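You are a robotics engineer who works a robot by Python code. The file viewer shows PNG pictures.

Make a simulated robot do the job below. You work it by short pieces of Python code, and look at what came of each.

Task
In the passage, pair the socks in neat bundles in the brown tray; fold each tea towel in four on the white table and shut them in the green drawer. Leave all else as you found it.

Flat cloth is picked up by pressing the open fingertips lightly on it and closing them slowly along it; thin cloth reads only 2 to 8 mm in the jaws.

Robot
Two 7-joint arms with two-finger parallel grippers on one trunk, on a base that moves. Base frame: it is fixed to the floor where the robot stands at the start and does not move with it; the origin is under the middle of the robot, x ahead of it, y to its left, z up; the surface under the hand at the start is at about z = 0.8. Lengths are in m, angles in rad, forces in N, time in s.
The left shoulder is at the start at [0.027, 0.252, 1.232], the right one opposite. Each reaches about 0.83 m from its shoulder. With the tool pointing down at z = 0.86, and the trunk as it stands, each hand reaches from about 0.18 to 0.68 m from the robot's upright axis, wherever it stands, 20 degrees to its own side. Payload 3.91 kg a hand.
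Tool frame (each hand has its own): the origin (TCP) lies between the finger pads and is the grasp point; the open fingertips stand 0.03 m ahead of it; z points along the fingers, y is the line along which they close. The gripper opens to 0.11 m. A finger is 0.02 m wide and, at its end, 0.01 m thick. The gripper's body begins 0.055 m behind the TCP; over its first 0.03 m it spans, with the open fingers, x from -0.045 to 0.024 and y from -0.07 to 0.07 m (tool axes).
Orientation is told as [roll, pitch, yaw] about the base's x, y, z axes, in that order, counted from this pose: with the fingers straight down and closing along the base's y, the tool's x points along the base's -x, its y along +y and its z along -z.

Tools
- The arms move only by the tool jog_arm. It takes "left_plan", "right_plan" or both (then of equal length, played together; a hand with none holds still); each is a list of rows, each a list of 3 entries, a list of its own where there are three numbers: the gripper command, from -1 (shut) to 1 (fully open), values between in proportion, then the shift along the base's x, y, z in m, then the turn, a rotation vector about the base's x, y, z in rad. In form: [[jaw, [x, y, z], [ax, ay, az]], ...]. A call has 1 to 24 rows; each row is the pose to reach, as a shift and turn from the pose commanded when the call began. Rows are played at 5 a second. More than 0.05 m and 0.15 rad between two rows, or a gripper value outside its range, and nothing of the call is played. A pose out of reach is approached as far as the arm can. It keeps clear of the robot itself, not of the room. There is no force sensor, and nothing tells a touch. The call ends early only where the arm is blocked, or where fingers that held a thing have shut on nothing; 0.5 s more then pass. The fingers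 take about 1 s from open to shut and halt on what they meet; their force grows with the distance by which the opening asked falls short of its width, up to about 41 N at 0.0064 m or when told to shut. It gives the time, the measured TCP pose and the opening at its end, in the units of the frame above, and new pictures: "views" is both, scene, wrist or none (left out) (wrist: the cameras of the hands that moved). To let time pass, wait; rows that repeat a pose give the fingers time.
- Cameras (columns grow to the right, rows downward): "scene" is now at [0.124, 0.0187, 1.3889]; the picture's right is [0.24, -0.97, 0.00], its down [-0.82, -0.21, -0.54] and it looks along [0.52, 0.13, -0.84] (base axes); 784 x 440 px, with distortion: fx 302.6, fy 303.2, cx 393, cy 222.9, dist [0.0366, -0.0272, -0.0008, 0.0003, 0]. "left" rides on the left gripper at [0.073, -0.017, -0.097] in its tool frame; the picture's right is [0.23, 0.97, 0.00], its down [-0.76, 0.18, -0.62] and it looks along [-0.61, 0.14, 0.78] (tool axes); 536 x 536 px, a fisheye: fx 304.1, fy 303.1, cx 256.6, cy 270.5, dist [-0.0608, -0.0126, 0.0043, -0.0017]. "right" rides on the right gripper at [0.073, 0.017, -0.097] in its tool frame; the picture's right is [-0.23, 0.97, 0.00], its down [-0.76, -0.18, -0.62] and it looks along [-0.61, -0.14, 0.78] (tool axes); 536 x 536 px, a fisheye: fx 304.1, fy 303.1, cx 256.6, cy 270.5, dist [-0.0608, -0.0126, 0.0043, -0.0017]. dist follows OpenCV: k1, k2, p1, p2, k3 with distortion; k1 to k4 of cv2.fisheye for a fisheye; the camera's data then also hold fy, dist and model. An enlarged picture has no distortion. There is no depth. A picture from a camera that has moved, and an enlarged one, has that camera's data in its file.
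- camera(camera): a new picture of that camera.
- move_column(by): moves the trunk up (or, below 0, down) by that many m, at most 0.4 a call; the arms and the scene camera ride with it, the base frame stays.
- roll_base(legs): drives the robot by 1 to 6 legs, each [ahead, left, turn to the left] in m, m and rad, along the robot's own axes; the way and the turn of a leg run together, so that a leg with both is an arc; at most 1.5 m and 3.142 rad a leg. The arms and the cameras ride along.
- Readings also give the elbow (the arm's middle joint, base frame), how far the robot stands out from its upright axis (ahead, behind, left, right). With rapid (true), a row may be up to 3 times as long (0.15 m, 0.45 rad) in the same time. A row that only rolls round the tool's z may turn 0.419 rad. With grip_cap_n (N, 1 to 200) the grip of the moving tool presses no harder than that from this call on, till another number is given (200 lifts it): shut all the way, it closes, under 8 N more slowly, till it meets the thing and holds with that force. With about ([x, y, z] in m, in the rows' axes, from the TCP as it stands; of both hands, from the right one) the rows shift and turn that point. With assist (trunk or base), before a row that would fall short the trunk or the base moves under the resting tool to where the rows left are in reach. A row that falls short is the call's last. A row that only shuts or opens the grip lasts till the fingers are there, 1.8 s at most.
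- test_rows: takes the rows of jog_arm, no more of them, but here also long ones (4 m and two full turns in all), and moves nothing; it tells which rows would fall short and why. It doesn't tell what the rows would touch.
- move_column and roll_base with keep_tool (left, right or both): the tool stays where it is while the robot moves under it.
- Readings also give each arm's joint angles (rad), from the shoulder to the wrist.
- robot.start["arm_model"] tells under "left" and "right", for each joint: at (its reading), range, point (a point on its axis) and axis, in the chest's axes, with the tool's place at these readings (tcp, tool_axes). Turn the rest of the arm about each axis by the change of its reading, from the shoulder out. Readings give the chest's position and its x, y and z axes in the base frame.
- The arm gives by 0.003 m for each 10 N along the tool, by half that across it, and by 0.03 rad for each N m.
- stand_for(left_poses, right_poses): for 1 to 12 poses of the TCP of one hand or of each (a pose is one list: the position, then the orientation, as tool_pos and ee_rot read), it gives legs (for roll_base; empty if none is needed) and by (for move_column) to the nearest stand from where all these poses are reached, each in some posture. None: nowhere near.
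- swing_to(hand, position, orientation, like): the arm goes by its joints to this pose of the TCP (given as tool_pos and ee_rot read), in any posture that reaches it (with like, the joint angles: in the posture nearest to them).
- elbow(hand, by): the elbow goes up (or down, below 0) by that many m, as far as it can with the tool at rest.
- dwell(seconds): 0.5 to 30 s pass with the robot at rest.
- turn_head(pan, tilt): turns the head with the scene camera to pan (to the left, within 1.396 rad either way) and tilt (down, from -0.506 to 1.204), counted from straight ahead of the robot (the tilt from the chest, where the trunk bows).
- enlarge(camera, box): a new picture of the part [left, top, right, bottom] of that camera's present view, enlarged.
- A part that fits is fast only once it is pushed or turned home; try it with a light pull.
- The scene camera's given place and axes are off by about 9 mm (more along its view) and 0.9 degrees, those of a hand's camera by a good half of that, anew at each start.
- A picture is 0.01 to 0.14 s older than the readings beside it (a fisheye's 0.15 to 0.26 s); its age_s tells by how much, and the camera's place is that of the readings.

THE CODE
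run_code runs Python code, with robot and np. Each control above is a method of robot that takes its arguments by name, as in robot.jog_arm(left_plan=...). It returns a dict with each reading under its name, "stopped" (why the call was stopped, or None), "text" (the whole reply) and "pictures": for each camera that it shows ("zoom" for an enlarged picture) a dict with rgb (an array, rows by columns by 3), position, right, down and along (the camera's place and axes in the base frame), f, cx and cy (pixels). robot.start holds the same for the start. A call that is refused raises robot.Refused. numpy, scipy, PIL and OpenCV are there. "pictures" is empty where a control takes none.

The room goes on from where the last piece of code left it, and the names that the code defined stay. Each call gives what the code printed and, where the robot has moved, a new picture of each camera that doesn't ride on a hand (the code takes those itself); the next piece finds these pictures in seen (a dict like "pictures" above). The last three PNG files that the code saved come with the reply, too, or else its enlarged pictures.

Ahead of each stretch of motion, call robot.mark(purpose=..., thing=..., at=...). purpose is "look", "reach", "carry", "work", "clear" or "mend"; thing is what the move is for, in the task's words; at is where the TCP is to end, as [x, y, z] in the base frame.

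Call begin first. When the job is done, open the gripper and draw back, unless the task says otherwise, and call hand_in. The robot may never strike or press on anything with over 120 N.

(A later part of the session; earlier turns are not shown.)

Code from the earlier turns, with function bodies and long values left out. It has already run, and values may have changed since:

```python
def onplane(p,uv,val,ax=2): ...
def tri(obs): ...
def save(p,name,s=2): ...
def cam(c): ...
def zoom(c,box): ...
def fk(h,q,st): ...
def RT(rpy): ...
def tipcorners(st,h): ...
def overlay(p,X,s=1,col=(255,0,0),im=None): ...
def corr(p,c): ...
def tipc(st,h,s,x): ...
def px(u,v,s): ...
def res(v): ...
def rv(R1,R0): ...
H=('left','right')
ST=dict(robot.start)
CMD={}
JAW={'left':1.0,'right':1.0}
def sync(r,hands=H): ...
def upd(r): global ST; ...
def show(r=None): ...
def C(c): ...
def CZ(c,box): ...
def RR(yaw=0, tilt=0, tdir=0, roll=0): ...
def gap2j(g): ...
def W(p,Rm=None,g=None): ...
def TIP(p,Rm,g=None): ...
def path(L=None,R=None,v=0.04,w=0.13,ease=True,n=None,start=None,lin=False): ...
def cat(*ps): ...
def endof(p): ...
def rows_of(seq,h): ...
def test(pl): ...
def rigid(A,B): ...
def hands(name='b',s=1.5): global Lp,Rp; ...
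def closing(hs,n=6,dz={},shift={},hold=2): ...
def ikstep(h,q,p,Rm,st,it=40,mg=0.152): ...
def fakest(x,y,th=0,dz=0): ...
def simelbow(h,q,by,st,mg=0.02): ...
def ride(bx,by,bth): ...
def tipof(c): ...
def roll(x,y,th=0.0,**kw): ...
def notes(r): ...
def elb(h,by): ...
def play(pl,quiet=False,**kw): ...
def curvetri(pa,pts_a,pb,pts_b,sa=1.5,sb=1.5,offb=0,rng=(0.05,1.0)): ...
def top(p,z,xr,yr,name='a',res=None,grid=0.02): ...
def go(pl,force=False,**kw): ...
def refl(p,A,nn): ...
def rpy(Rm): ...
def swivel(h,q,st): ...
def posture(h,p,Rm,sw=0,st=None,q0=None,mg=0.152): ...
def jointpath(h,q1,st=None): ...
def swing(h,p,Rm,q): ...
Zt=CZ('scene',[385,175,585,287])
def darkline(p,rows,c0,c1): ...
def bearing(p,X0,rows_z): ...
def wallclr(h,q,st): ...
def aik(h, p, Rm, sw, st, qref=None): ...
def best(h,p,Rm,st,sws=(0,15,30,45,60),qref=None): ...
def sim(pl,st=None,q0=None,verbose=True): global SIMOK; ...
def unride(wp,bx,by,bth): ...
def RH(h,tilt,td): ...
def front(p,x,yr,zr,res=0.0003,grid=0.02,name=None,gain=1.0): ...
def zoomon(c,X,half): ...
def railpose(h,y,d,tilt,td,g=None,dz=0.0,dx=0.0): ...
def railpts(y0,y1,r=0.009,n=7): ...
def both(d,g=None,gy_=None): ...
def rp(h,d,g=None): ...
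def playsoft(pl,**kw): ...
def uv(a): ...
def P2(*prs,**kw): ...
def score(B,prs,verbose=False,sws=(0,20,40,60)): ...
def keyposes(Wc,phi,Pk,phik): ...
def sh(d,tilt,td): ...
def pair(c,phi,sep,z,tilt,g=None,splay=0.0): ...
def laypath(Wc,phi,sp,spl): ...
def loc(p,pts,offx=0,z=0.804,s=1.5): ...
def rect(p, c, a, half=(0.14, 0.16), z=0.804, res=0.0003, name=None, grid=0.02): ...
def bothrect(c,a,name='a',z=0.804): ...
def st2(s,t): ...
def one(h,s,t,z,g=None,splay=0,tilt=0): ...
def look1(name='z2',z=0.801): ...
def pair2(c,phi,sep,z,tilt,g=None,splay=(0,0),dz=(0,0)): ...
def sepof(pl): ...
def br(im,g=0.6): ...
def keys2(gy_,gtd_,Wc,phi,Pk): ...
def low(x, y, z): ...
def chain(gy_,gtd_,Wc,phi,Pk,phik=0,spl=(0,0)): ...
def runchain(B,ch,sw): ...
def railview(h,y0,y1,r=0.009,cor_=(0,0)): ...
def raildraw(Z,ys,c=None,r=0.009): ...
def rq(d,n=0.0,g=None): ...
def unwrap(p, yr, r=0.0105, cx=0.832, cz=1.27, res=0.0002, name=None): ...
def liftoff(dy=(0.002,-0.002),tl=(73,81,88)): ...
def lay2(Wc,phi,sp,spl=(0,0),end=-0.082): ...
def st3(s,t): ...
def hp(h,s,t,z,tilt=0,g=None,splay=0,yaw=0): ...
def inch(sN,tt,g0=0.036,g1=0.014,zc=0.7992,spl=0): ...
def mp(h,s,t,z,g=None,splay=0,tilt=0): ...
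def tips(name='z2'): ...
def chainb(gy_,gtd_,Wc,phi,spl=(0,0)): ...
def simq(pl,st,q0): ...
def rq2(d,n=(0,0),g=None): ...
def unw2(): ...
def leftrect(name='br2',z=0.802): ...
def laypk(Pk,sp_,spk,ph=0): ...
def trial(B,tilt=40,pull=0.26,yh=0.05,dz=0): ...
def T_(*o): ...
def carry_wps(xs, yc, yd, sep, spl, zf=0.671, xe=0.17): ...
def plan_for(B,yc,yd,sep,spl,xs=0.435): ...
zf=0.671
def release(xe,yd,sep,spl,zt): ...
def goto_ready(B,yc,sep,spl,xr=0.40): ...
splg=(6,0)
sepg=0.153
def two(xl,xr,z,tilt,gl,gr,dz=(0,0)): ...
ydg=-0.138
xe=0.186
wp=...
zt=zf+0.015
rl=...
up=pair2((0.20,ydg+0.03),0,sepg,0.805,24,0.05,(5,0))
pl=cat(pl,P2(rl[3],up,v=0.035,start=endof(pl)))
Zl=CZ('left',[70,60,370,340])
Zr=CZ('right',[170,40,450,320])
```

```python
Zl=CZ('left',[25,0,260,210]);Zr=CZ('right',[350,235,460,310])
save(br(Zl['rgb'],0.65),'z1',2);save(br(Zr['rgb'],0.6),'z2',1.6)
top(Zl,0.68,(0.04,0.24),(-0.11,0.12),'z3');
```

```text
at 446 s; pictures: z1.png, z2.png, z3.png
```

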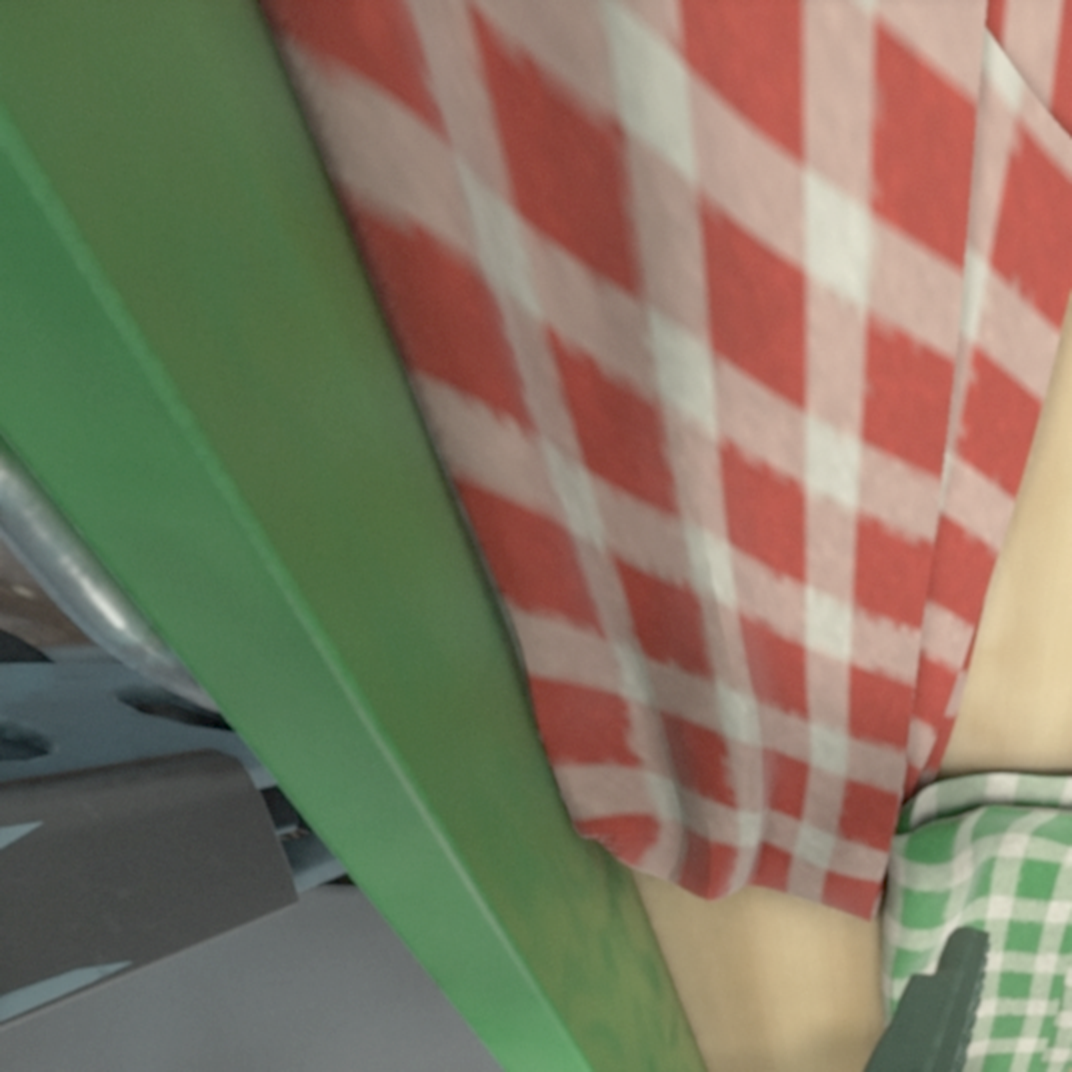

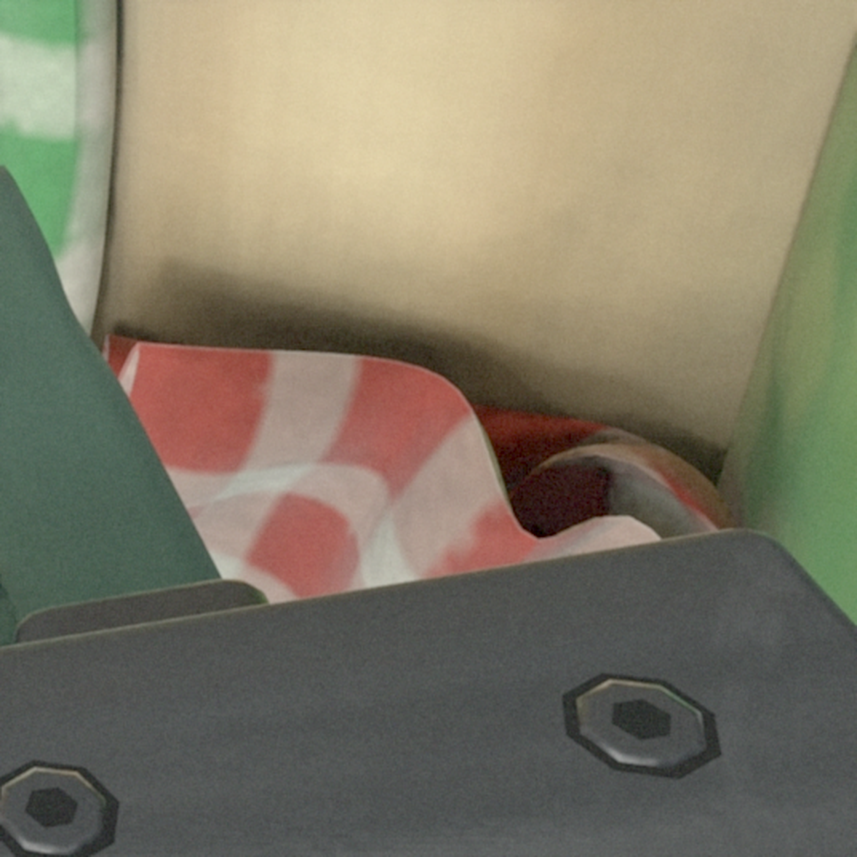

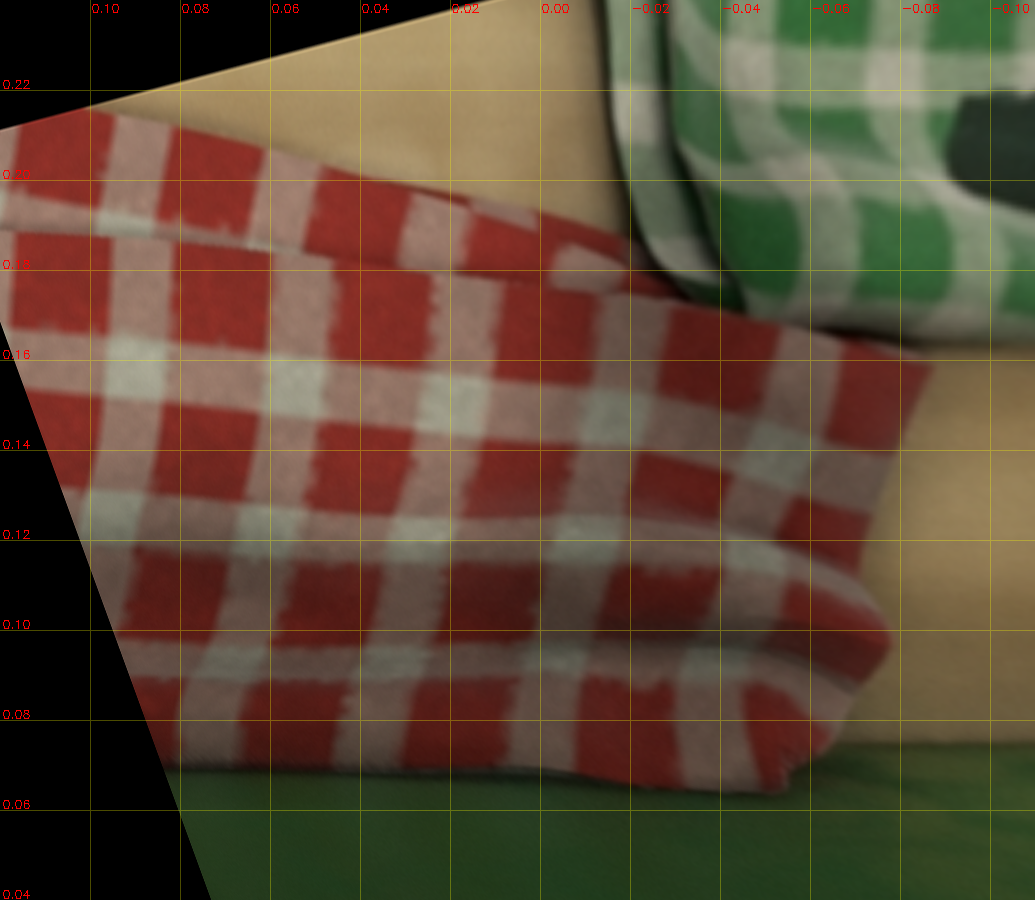

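```python
def T2(a,b):
    X,e=tri([(Zl,np.array(a)/2),(Zr,np.array(b)/1.6)]);print(X.round(3),np.round(e,4));return X
print('hump');T2((715,898),(470,410));T2((745,880),(440,375))
print('top flap corner');T2((872,918),(138,343))
print('valley');T2((675,880),(538,538))
print('spine corner');T2((600,840),(630,517))
print('bottom corner',onplane(Zr,np.array([(108,337),(480,407)])/1.6,0.678).round(3).tolist())
```

```text
hump
[ 0.106 -0.072  0.69 ] [0.0045 0.0045]
[ 0.113 -0.07   0.678] [0.0012 0.0012]
top flap corner
[ 0.158 -0.081  0.689] [0.0008 0.0008]
valley
[ 0.096 -0.058  0.702] [0.0035 0.0035]
spine corner
[ 0.08  -0.051  0.689] [0.007 0.007]
bottom corner [[0.164, -0.073, 0.678], [0.108, -0.064, 0.678]]
at 446 s; pictures: none, as the robot has not moved
```

```python
ym=-0.134;sm=0.15;spm=(3,0)
ab=pair2((0.197,ym+0.006),0,sm,0.735,8,0.104,spm);dn=pair2((0.1975,ym),0,sm,0.673,0,0.104,spm,(0.0005,-0.001))
md=pair2((0.1965,ym),0,sm,0.70,1,0.104,spm)
robot.mark(purpose='mend',thing='red tea towel',at=[float(x) for x in dn['left'][0]+[0.028,0,0]])
pl=P2(ab,md,v=0.035);pl=cat(pl,P2(dn,v=0.012,start=endof(pl)))
go(pl)
hands('b')
```

```text
sim left n 9 wall clr 0.188 @ 0 elb y 0.227 0.275 zmin 0.934 maxerr 0.0001 q2min 0.05 q [ 0.35  0.05 -0.93  1.43  0.23 -1.48 -0.44]
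 sim right n 9 wall clr 0.071 @ 2 elb y -0.253 -0.251 zmin 0.925 maxerr 0.0002 q2min 0.05 q [ 0.14  0.05 -0.37  1.56  0.05 -1.56 -1.43]
t 447.7 stopped None base [-0.0884, 0.0093, -0.219] out [0.39, 0.28, 0.32, 0.32] chest [-0.1018, 0.0138, 1.261]
  left [0.1971, -0.0582, 0.7072] [0.005, -0.047, -1.571] gap 0.1039 elb [0.0631, 0.2247, 0.9381] q [0.356, 0.045, -0.934, 1.433, 0.225, -1.489, -0.436]
  right [0.198, -0.2093, 0.7065] [-0.016, -0.002, 1.567] gap 0.1042 elb [-0.1091, -0.2491, 0.926] q [0.134, 0.047, -0.353, 1.581, 0.047, -1.557, -1.438]
   err left [-0.0004 -0.0008  0.0037] [ 0.005 -0.005  0.   ]
   err right [ 0.0005 -0.0003  0.0045] [ 0.002 -0.016 -0.004]
at 448 s; pictures: scene, b.png
```

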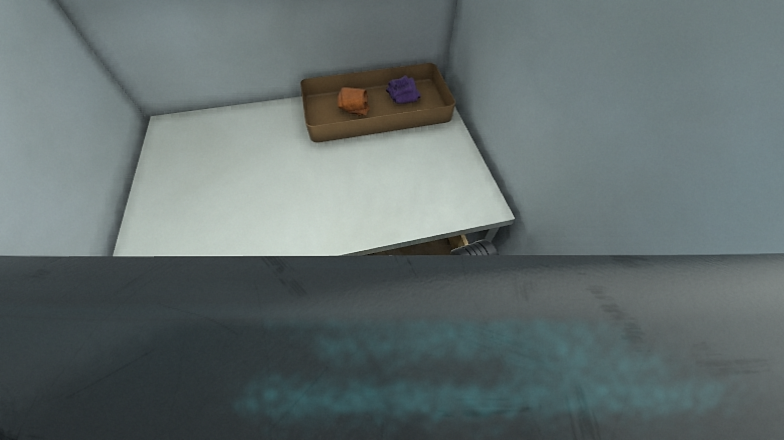

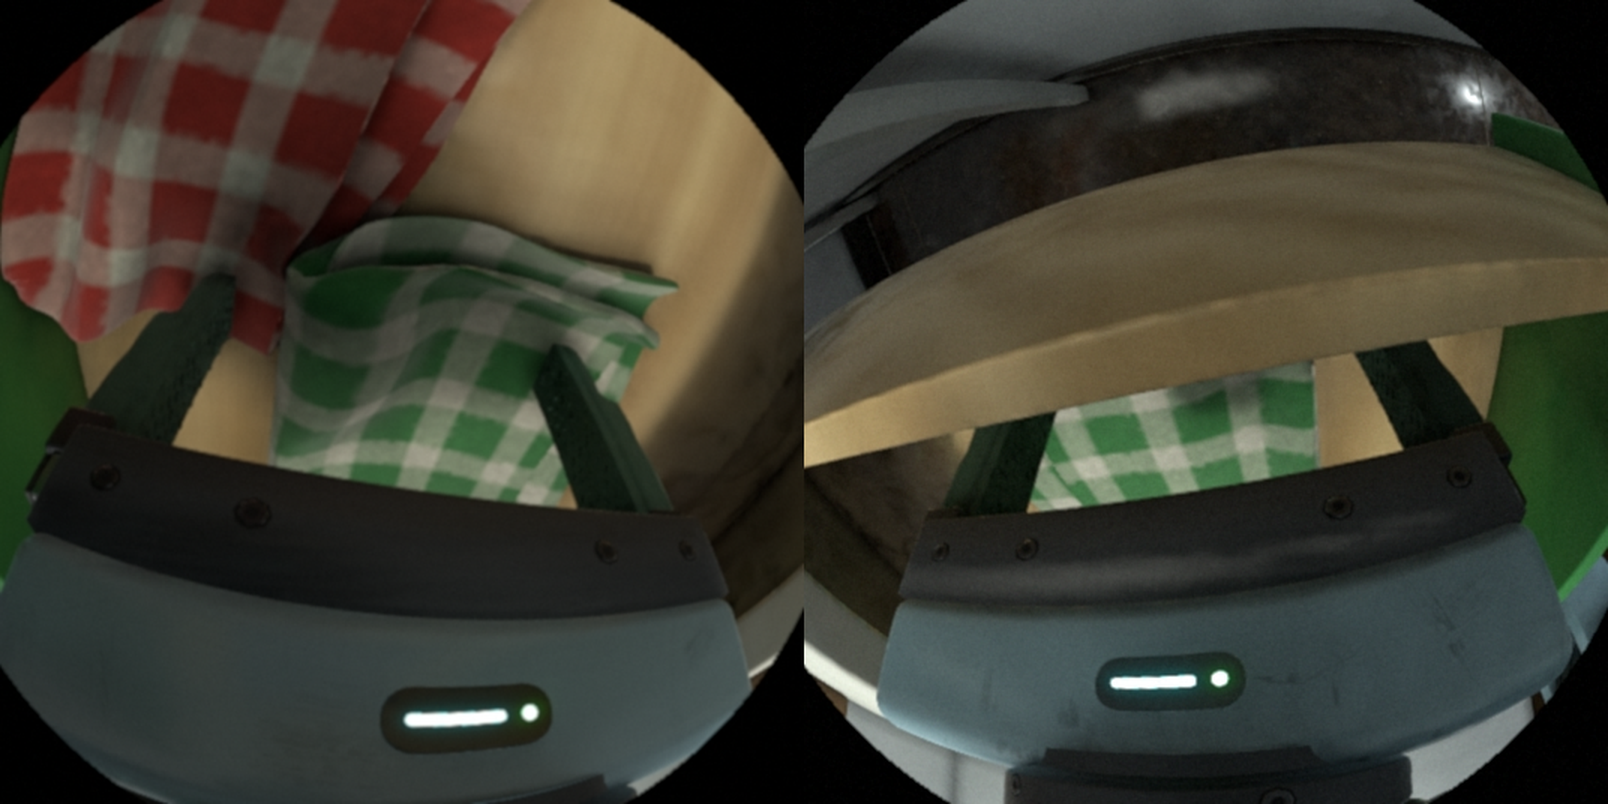

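```python
def pm(dx,dz,t=0,g=None): return pair2((0.1975+dx,ym),0,sm,0.673+dz,t,g,spm,(0.0005,-0.0005))
seq=[pm(0.001,0.0028),pm(0.008,0.003),pm(0.016,0.003),pm(0.024,0.003),pm(0.03,0.003)]
pl={h:[(s[h][0],s[h][1],JAW[h]) for s in seq] for h in H}
go(pl)
Lp=C('left');save(br(Lp['rgb'],0.7),'b',1.6)
```

```text
sim left n 5 wall clr 0.22 @ 0 elb y 0.219 0.226 zmin 0.937 maxerr 0.0001 q2min 0.04 q [ 0.41  0.04 -0.9   1.36  0.27 -1.47 -0.49]
 sim right n 5 wall clr 0.076 @ 0 elb y -0.248 -0.246 zmin 0.926 maxerr 0.0001 q2min 0.02 q [ 0.23  0.02 -0.35  1.47  0.05 -1.56 -1.45]
t 449.2 stopped None base [-0.0884, 0.0093, -0.219] out [0.42, 0.28, 0.32, 0.31] chest [-0.1007, 0.0133, 1.2608]
  left [0.2268, -0.058, 0.7079] [0.0, -0.053, -1.571] gap 0.1039 elb [0.0799, 0.2188, 0.943] q [0.41, 0.038, -0.904, 1.37, 0.265, -1.471, -0.482]
  right [0.2272, -0.2094, 0.707] [-0.007, -0.004, 1.567] gap 0.1042 elb [-0.0782, -0.2472, 0.929] q [0.225, 0.023, -0.354, 1.484, 0.056, -1.555, -1.44]
   err left [-0.0007 -0.0006  0.0014] [-0.001  0.    -0.   ]
   err right [-0.0003 -0.0004  0.0015] [ 0.004 -0.007 -0.004]
at 449 s; pictures: scene, b.png
```

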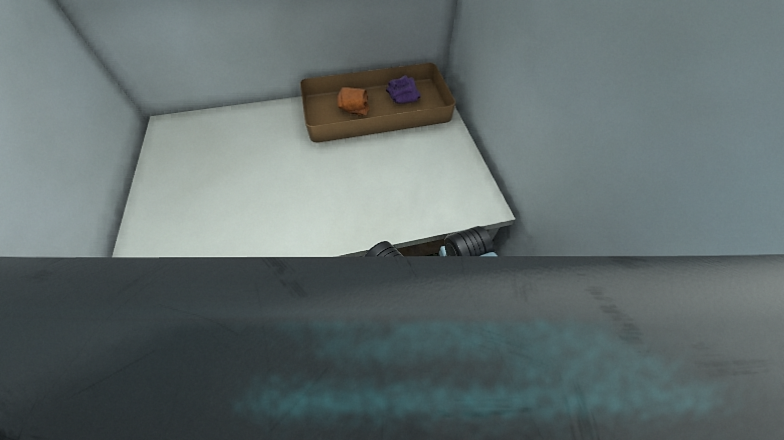

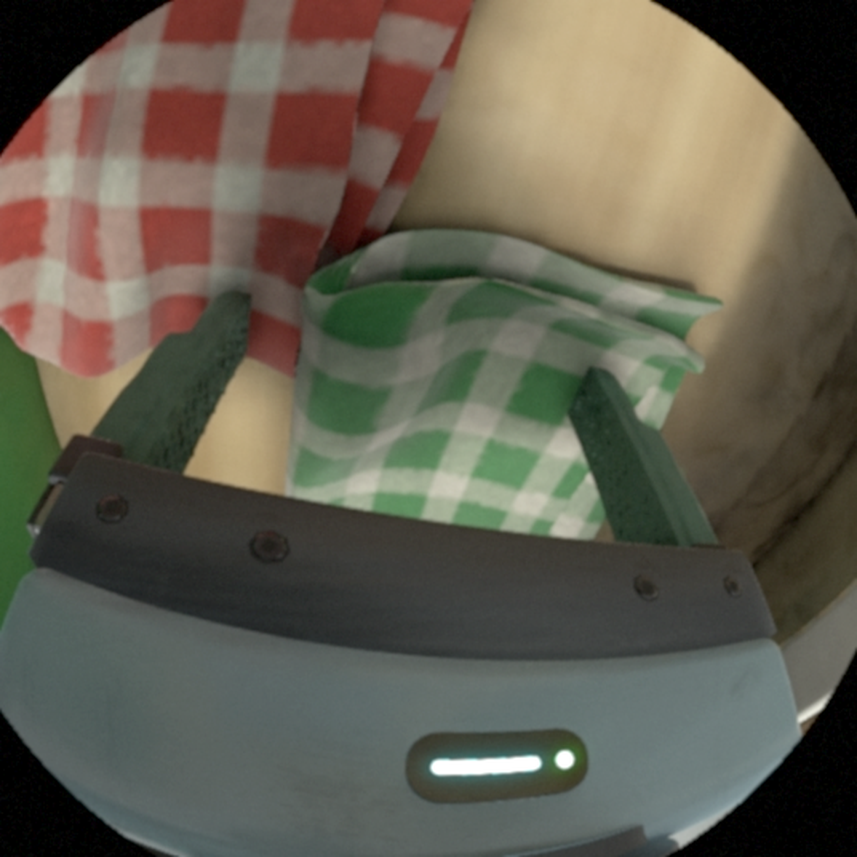

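```python
up=pair2((0.20,-0.10),0,0.17,0.825,28,0.05,(5,0))
robot.mark(purpose='clear',thing='red tea towel',at=[float(x) for x in up['left'][0]])
go(P2(pm(0.029,0.03,1),pair2((0.218,ym+0.006),0,0.155,0.745,10,0.085,spm),up,v=0.035))
Zl=CZ('left',[25,0,330,330]);Zr=CZ('right',[170,40,480,330])
top(Zl,0.677,(0.05,0.36),(-0.28,0.16),'z1');top(Zr,0.677,(0.05,0.36),(-0.28,0.16),'z2');hands('b',1.3)
```

```text
sim left n 6 wall clr 0.165 @ 5 elb y 0.224 0.298 zmin 0.935 maxerr 0.0001 q2min 0.05 q [ 0.29  0.26 -1.12  2.11 -0.2  -1.75 -0.28]
 sim right n 6 wall clr 0.071 @ 3 elb y -0.253 -0.248 zmin 0.924 maxerr 0.0001 q2min 0.03 q [-0.1   0.11 -0.43  2.22 -0.1  -1.49 -1.36]
t 451.0 stopped None base [-0.0883, 0.0093, -0.219] out [0.36, 0.28, 0.38, 0.34] chest [-0.1007, 0.0132, 1.2613]
  left [0.1861, -0.0129, 0.8514] [0.49, -0.077, -1.611] gap 0.0497 elb [0.0512, 0.2969, 0.936] q [0.288, 0.258, -1.119, 2.11, -0.206, -1.749, -0.279]
  right [0.1864, -0.1854, 0.8519] [-0.485, 0.002, 1.571] gap 0.0499 elb [-0.19, -0.2501, 0.9289] q [-0.101, 0.11, -0.431, 2.222, -0.099, -1.491, -1.368]
   err left [ 0.0001 -0.0005  0.    ] [0.    0.    0.001]
   err right [ 0.0005 -0.0004  0.0004] [-0.002  0.004  0.   ]
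at 451 s; pictures: scene, z1.png, z2.png, b.png
```

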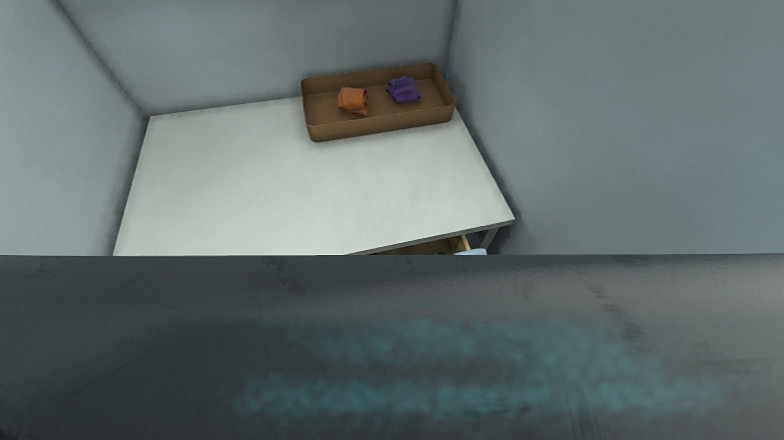

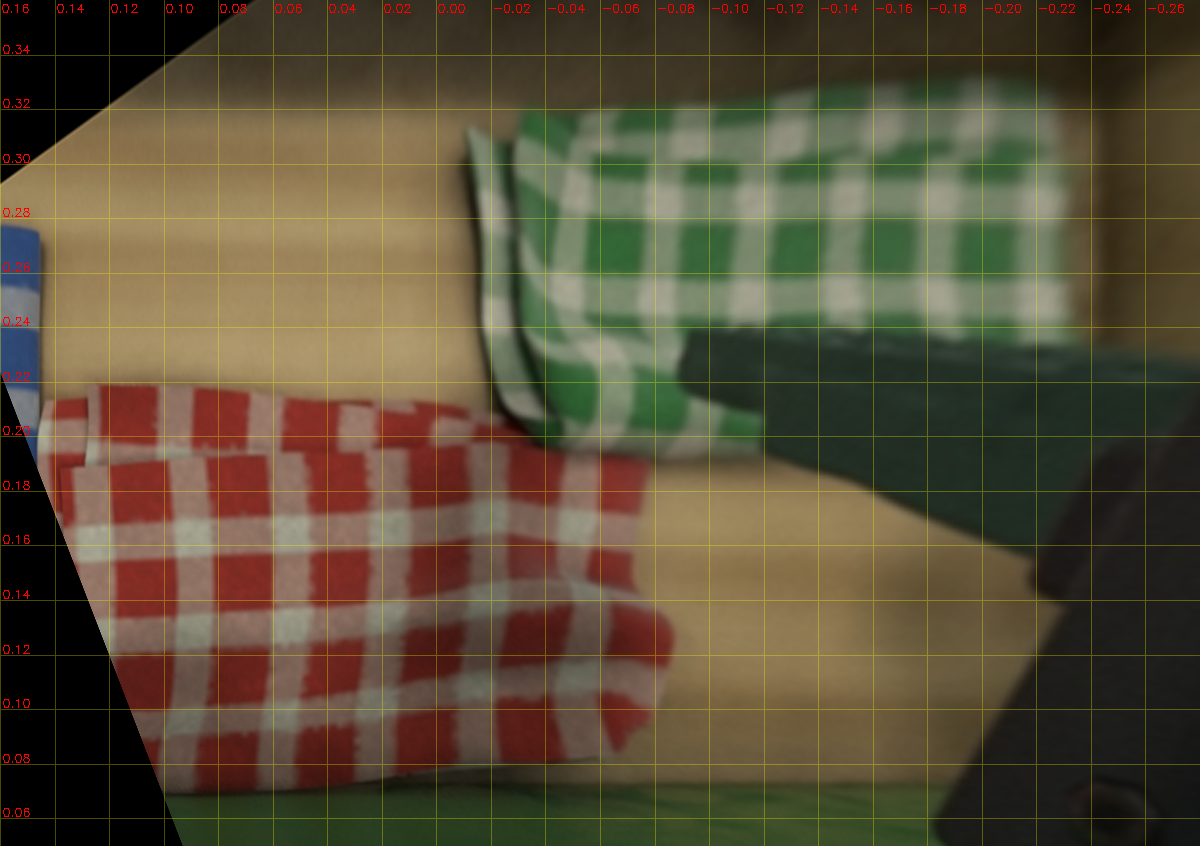

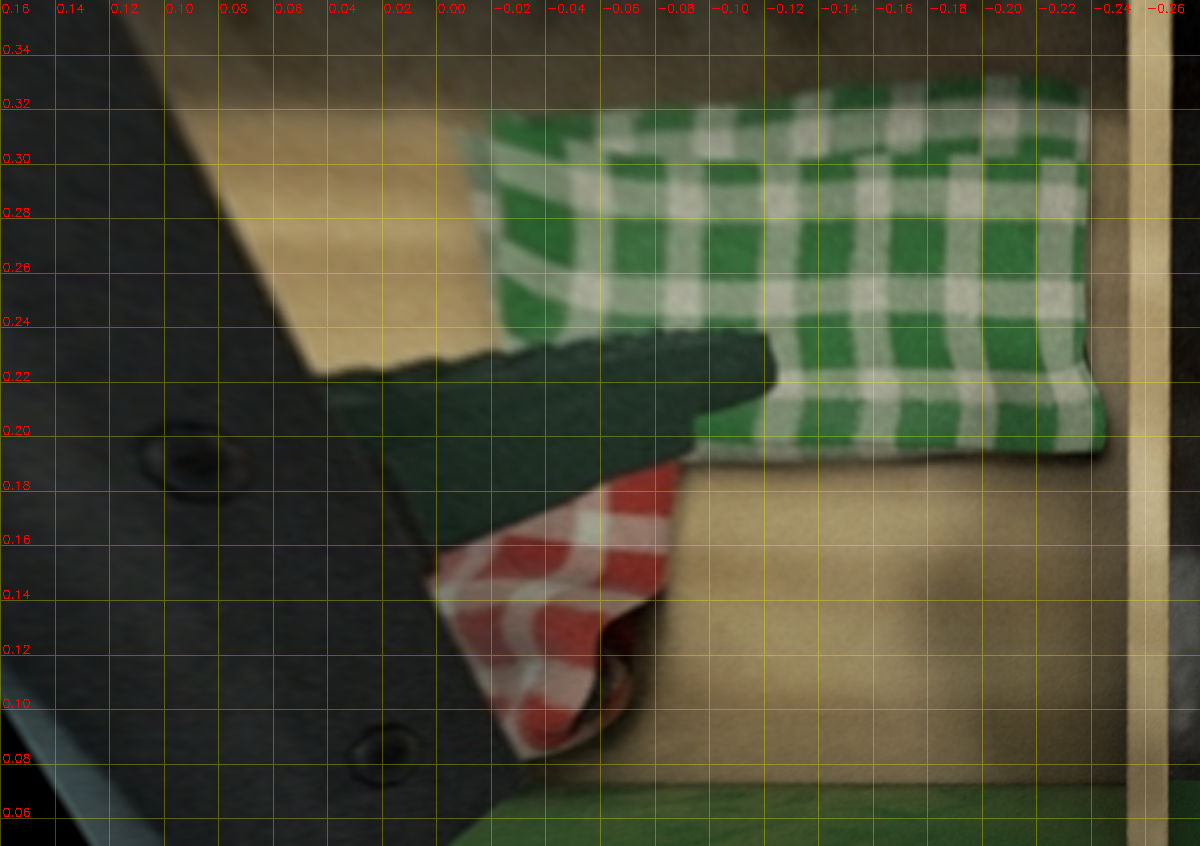

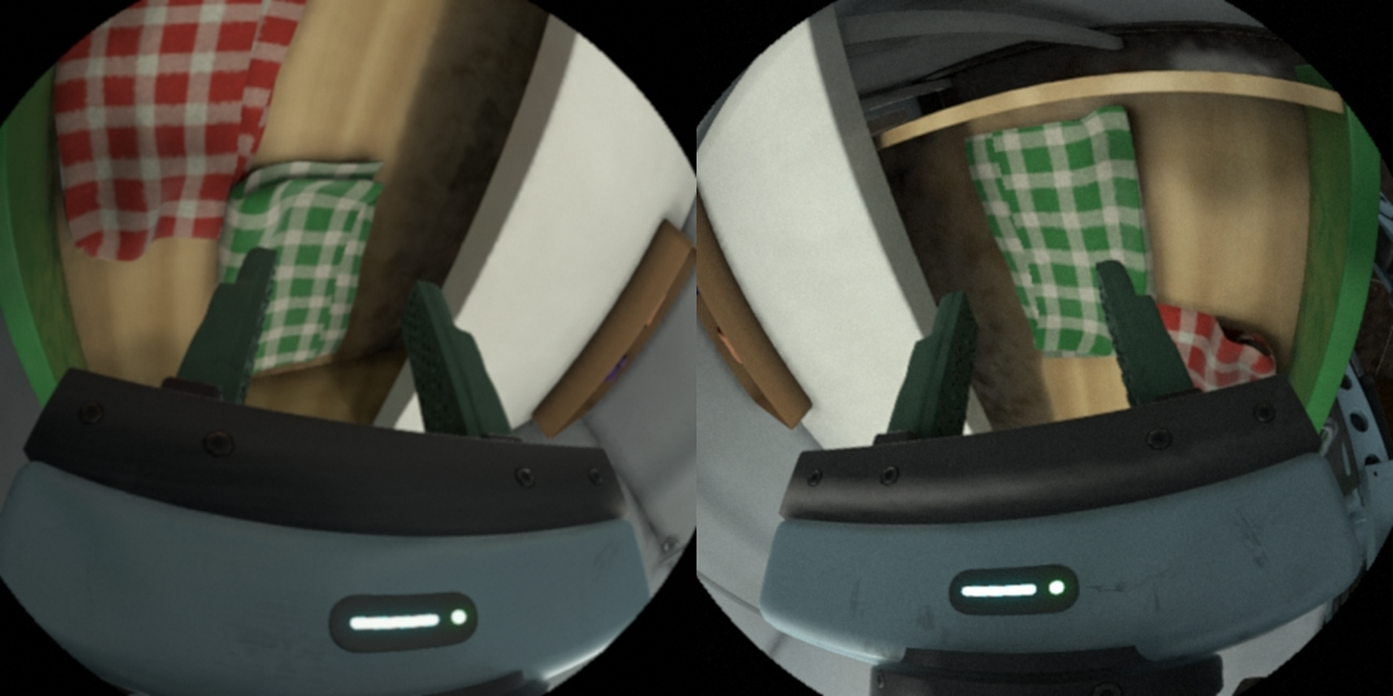

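```python
Bc=(-0.268,0.035,0.0)
s=ride(*Bc)
robot.mark(purpose='reach',thing='green drawer',at=[float(x) for x in s['left'][0]])
r=roll(*Bc)
S=C('scene');Zs=CZ('scene',[215,170,545,265]);save(br(Zs['rgb'],0.8),'z1',2);hands('b',1.3)
```

```text
t 452.3 stopped None base [-0.2592, 0.0371, -0.007] out [0.35, 0.28, 0.38, 0.34] chest [-0.2784, 0.036, 1.2612]
  left [0.0082, 0.0724, 0.8527] [0.496, -0.079, -1.394] gap 0.0497 elb [-0.1882, 0.3461, 0.9361] q [0.288, 0.258, -1.119, 2.114, -0.206, -1.749, -0.279]
  right [0.0456, -0.096, 0.8529] [-0.49, 0.003, 1.789] gap 0.0499 elb [-0.3059, -0.2401, 0.9291] q [-0.101, 0.11, -0.431, 2.222, -0.103, -1.491, -1.367]
at 452 s; pictures: scene, z1.png, b.png
```

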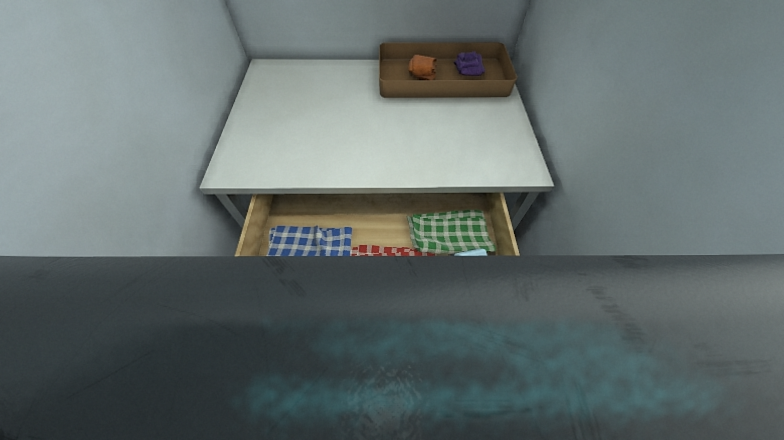

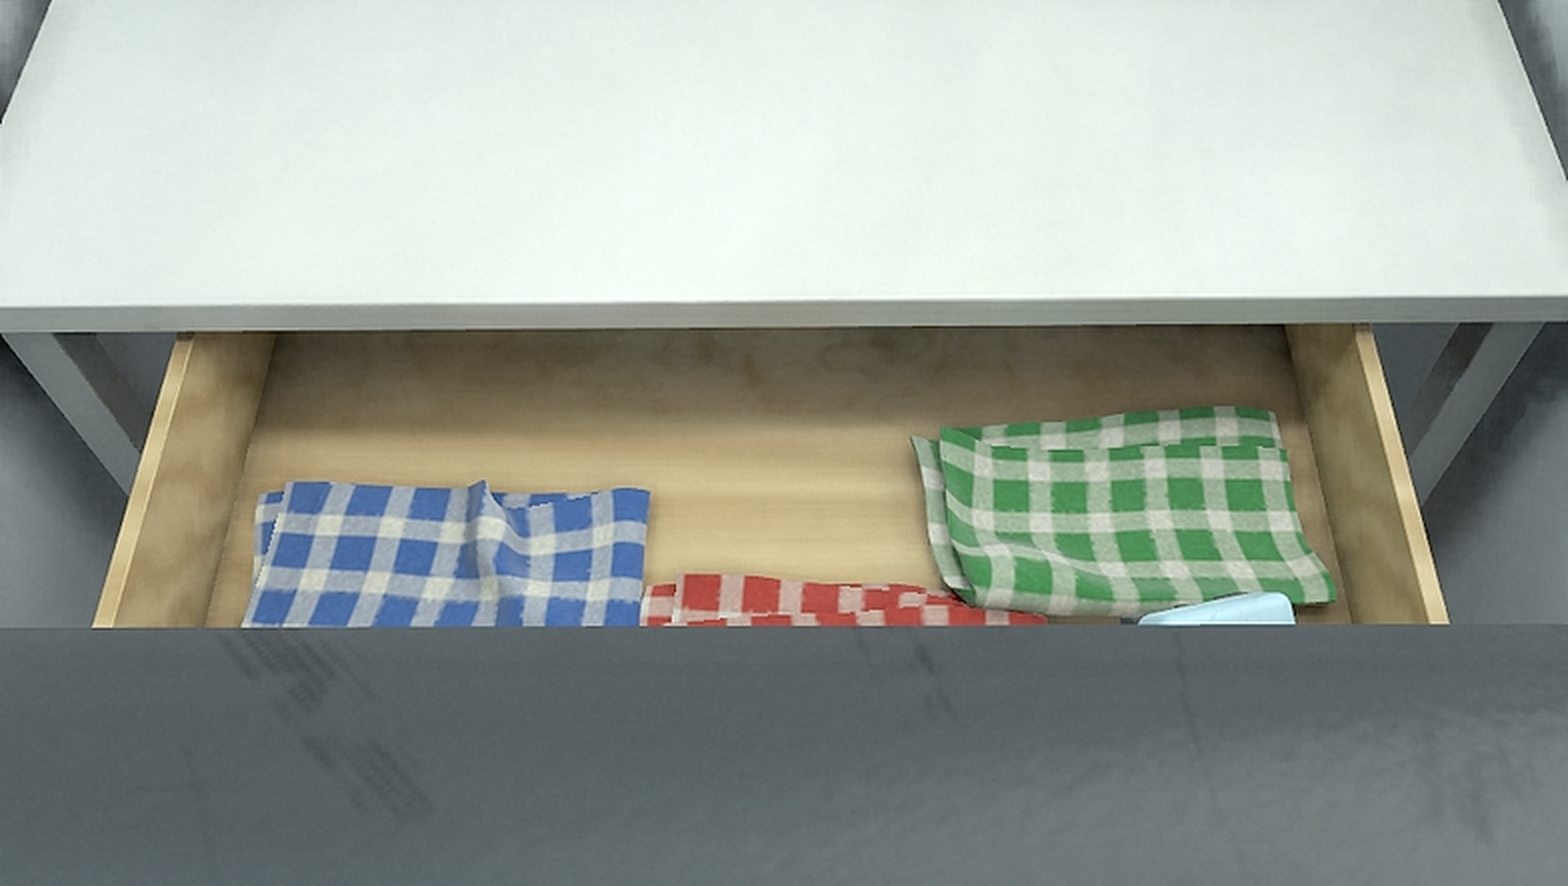

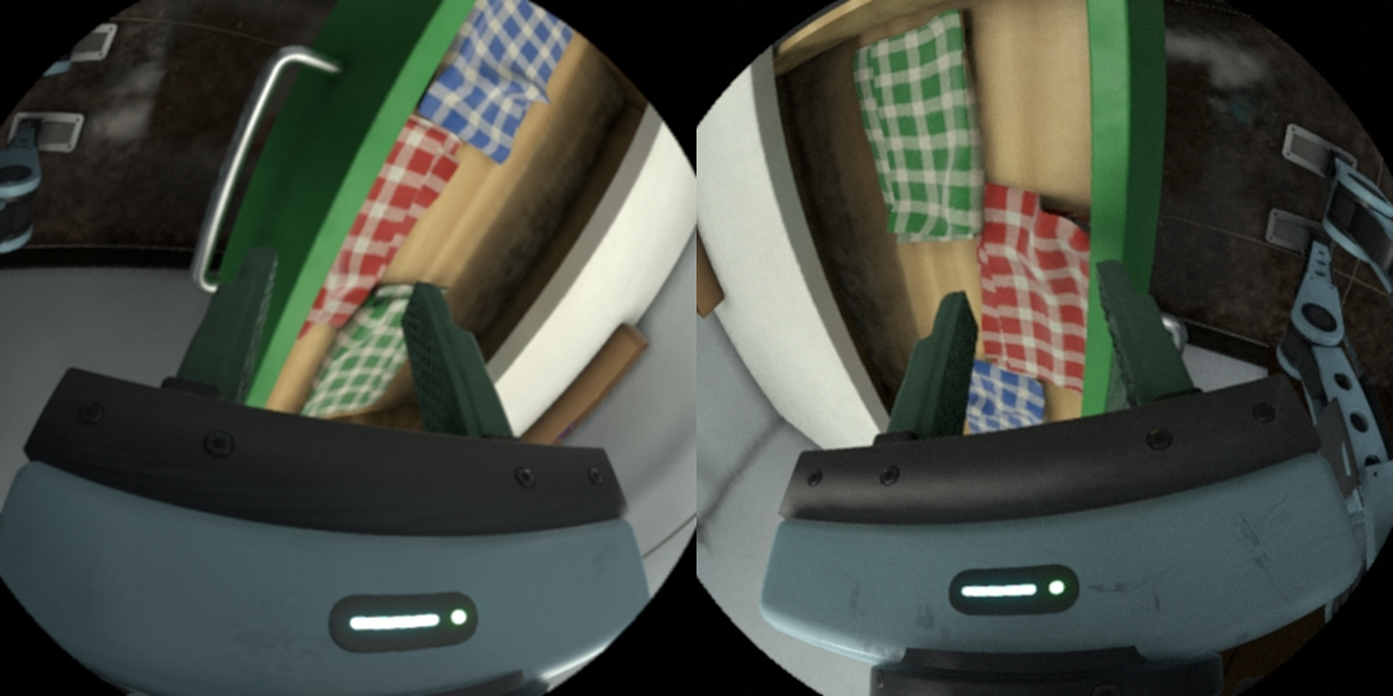

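```python
print('post base',onplane(Lp,np.array([(336,68)])/1.3,0.714).round(3),'bar',onplane(Lp,np.array([(262,110),(222,220)])/1.3,0.714).round(3).tolist())
Rc=RH('left',45,0);yp=0.078
robot.mark(purpose='reach',thing='green drawer',at=[float(x) for x in TIP([0.036,yp,0.74],Rc)[0]])
pl=path(L=[TIP([0.016,yp,0.775],RH('left',40,3),0.0),TIP([0.036,yp,0.74],Rc,0.0)],v=0.025)
go(pl)
robot.mark(purpose='work',thing='green drawer',at=[float(x) for x in TIP([0.319,yp,0.739],Rc)[0]])
xs_=[0.046,0.064,0.09,0.122,0.156,0.19,0.222,0.25,0.272,0.289,0.301,0.311,0.318]
pl={'left':[(TIP([x,yp,0.739],Rc)[0],Rc,-1.0) for x in xs_]}
try: go(pl)
except RuntimeError as e: print(e)
Zl=CZ('left',[130,40,400,310]);save(br(Zl['rgb'],0.7),'z1',1.6)
Zs=CZ('scene',[215,170,545,245]);save(br(Zs['rgb'],0.8),'z2',2)
```

```text
post base [[0.04  0.152 0.714]] bar [[0.011, 0.113, 0.714], [0.013, 0.041, 0.714]]
 sim left n 5 wall clr 0.09 @ 3 elb y 0.354 0.373 zmin 0.937 maxerr 0.0 q2min 0.29 q [ 0.28  0.35 -1.33  1.82 -0.54 -1.36 -0.14]
t 454.1 stopped None base [-0.2592, 0.037, -0.005] out [0.36, 0.28, 0.4, 0.34] chest [-0.274, 0.0357, 1.261]
  left [0.0175, 0.0788, 0.7603] [0.78, 0.002, -1.573] gap 0.0 elb [-0.17, 0.378, 0.9481] q [0.375, 0.365, -1.435, 1.82, -0.489, -1.41, -0.056]
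  right [0.0484, -0.096, 0.8515] [-0.487, 0.002, 1.789] gap 0.0499 elb [-0.3049, -0.24, 0.9292] q [-0.101, 0.112, -0.431, 2.222, -0.101, -1.491, -1.368]
   err left [ 0.0027  0.0008 -0.0009] [ 0.002  0.005 -0.002]
 sim left n 13 wall clr 0.086 @ 0 elb y 0.29 0.377 zmin 0.948 maxerr 0.0001 q2min 0.1 q [ 0.82  0.1  -1.24  1.   -0.07 -0.89 -0.27]
t 457.2 stopped None base [-0.2593, 0.037, -0.005] out [0.58, 0.28, 0.33, 0.34] chest [-0.276, 0.0362, 1.2612]
  left [0.2948, 0.0792, 0.7601] [0.775, 0.007, -1.566] gap 0.0 elb [-0.0342, 0.2869, 1.006] q [0.813, 0.087, -1.215, 0.995, -0.075, -0.895, -0.304]
  right [0.0473, -0.0954, 0.8524] [-0.487, 0.002, 1.789] gap 0.0499 elb [-0.3049, -0.24, 0.9292] q [-0.101, 0.11, -0.431, 2.222, -0.101, -1.492, -1.368]
   err left [-0.002   0.0012 -0.0001] [0.007 0.01  0.005]
at 457 s; pictures: scene, z1.png, z2.png
```

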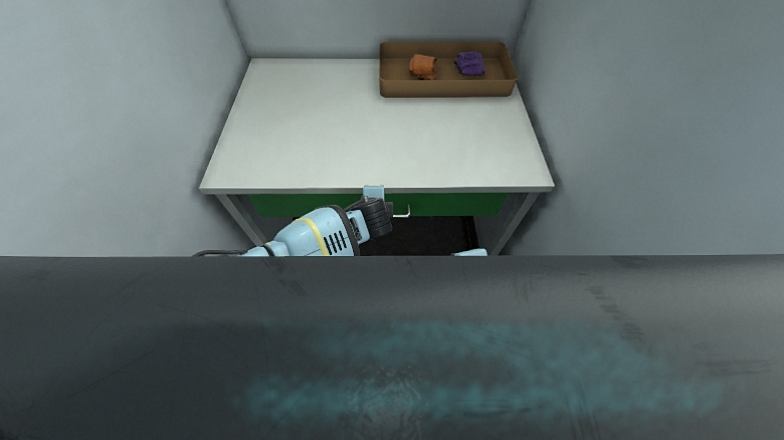

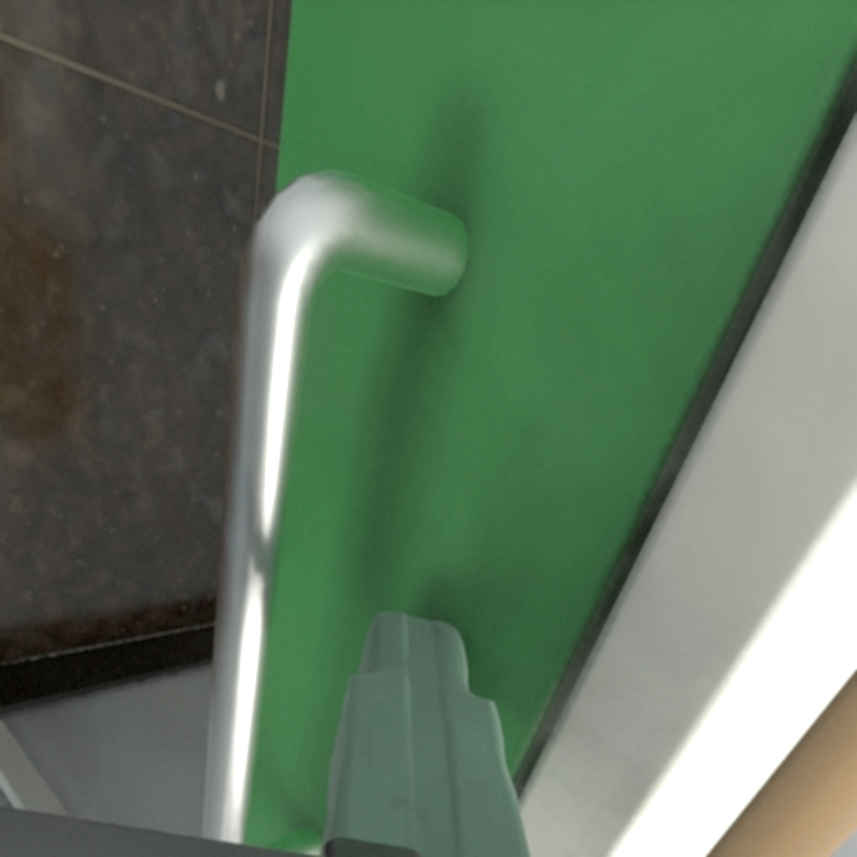

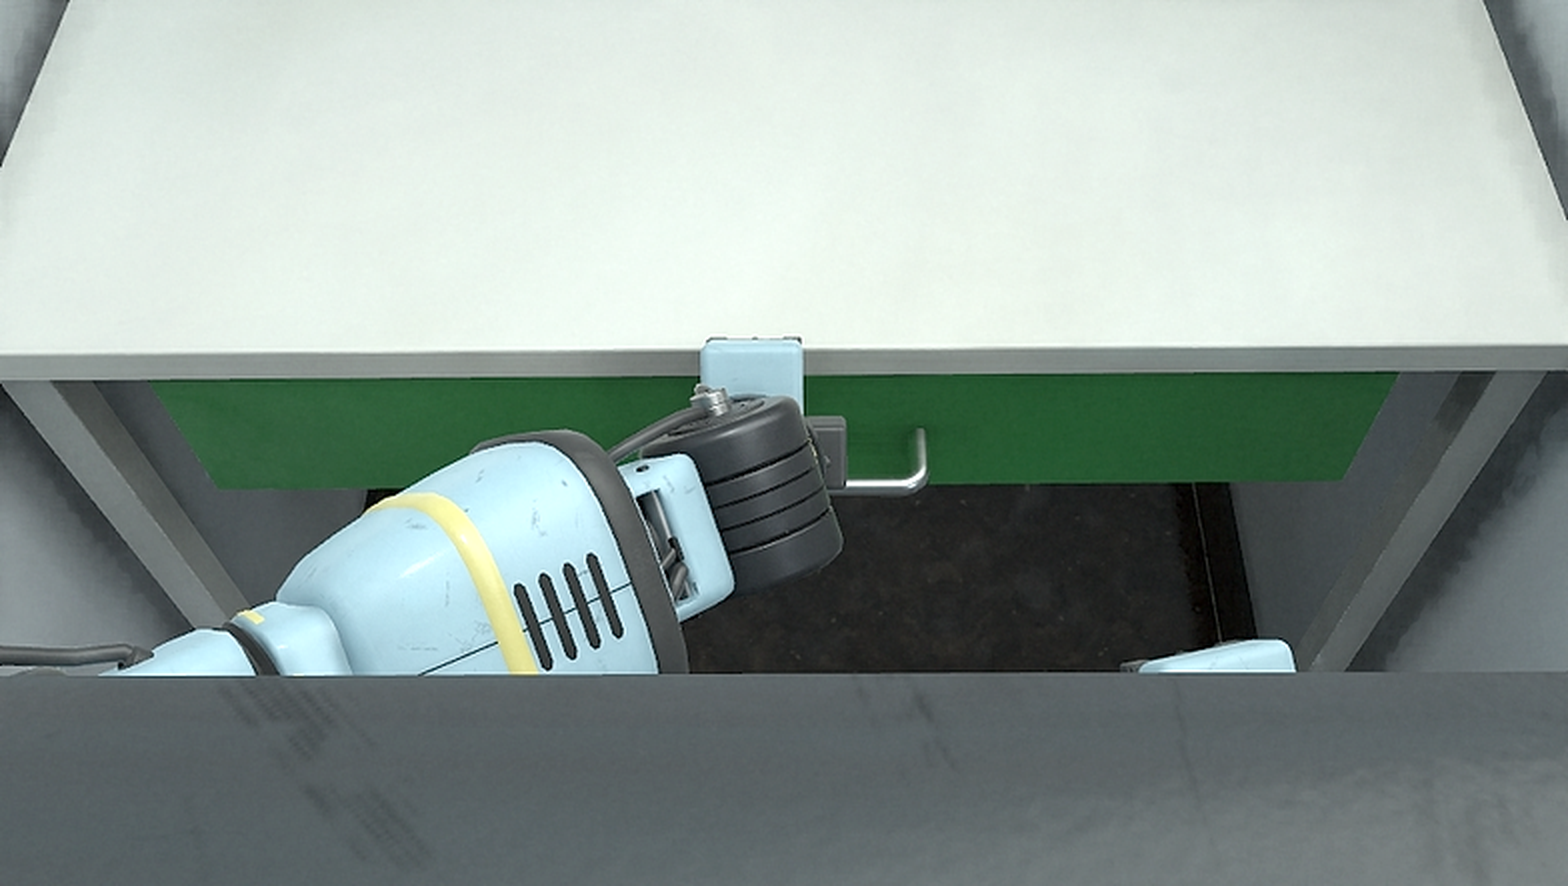

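```python
def panelx():
    Z=CZ('scene',[395,180,485,230]);g=Z['rgb'].astype(float)
    im=front(Z,0.318,(-0.17,-0.06),(0.64,0.82),res=0.0002,grid=1).astype(float).mean(1)
    zs=0.82-0.0002*np.arange(len(im));gr=im[:,1]-im[:,0];br_=im.sum(1)
    d=np.convolve(np.gradient(gr),np.ones(5)/5,'same');db=np.convolve(np.gradient(br_),np.ones(5)/5,'same')
    m=(zs<0.70)&(zs>0.645);m2=(zs>0.785)&(zs<0.815)
    return zs[m2][np.argmin(db[m2])].round(4),zs[m][np.argmin(d[m])].round(4)
print('table top edge, panel bottom (on plane x=0.318):',panelx(),'tcp',ST['left_tool_pos'])
go({'left':[(TIP([0.3225,yp,0.739],Rc)[0],Rc,-1.0)]})
print(panelx())
```

```text
table top edge, panel bottom (on plane x=0.318): (np.float64(0.7954), np.float64(0.6656)) tcp [0.2948, 0.0792, 0.7601]
 sim left n 1 wall clr 0.179 @ 0 elb y 0.284 0.284 zmin 1.008 maxerr 0.0001 q2min 0.08 q [ 0.82  0.08 -1.21  0.96 -0.08 -0.87 -0.3 ]
t 457.6 stopped None base [-0.2594, 0.0371, -0.005] out [0.58, 0.28, 0.33, 0.34] chest [-0.2773, 0.0361, 1.2611]
  left [0.2948, 0.0791, 0.7602] [0.77, 0.007, -1.565] gap 0.0 elb [-0.0341, 0.286, 1.007] q [0.815, 0.084, -1.215, 0.986, -0.066, -0.894, -0.309]
  right [0.0462, -0.0955, 0.8527] [-0.489, 0.002, 1.791] gap 0.0499 elb [-0.3061, -0.2401, 0.9291] q [-0.101, 0.11, -0.431, 2.222, -0.101, -1.492, -1.368]
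   err left [-0.0065  0.0011 -0.    ] [0.007 0.015 0.006]
(np.float64(0.7956), np.float64(0.6658))
at 458 s; pictures: scene, 967_zoom.png, 970_zoom.png
```

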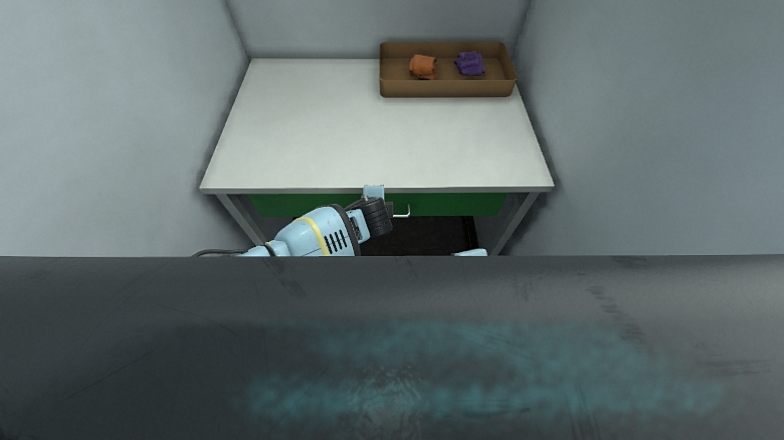

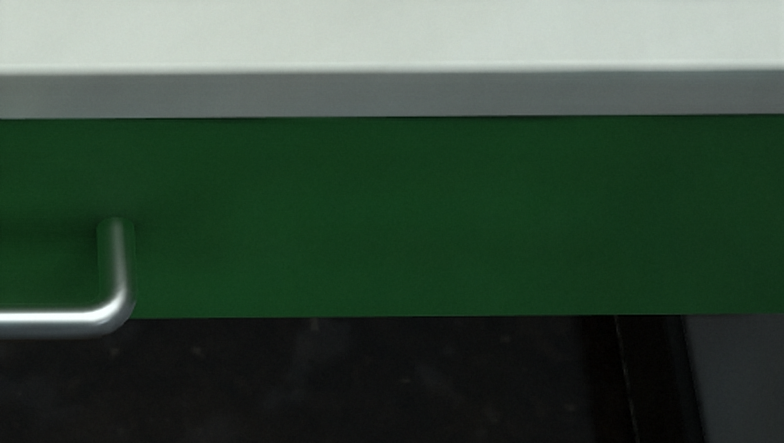

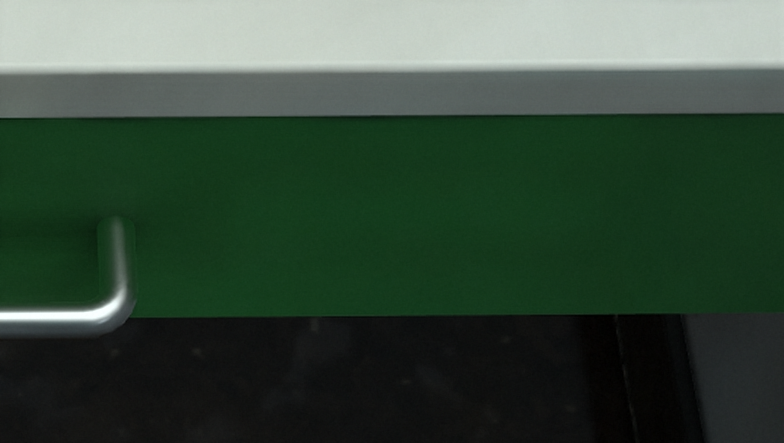

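```python
a_=Rc[:,2];p0=TIP([0.316,yp,0.739],Rc)[0]
endL=np.array([0.09,0.19,0.86])
robot.mark(purpose='clear',thing='green drawer',at=[float(x) for x in endL])
Rr=CMD['right']
pl=path(L=[W(p0-0.05*a_,Rc,0.0),W([0.18,0.13,0.84],RH('left',41,0),0.06),W(endL,RH('left',36,0),0.11)],
        R=[W(Rr[0],Rr[1],0.06),W(Rr[0],Rr[1],0.085),W(Rr[0],Rr[1],0.11)],v=0.04)
go(pl)
print(panelx())
S=C('scene');save(S,'a',2)
Zt=CZ('scene',[375,35,525,105]);save(br(Zt['rgb'],0.75),'z1',2);hands('b',1.2)
```

```text
sim left n 8 wall clr -0.015 @ 7 elb y 0.302 0.478 zmin 0.995 maxerr 0.0002 q2min 0.13 q [ 0.55  0.69 -1.18  2.17  0.05 -1.46 -0.3 ]
 sim right n 8 wall clr 0.084 @ 0 elb y -0.24 -0.24 zmin 0.929 maxerr 0.0 q2min 0.11 q [-0.1   0.11 -0.43  2.23 -0.1  -1.49 -1.37]
Traceback (most recent call last):
  File "code248", line 8, in <module>
    go(pl)
    ~~^^^^
  File "code36", line 21, in go
    if not ok and not force: raise RuntimeError('not played')
                             ^^^^^^^^^^^^^^^^^^^^^^^^^^^^^^^^
RuntimeError: not played
at 458 s; pictures: scene
```

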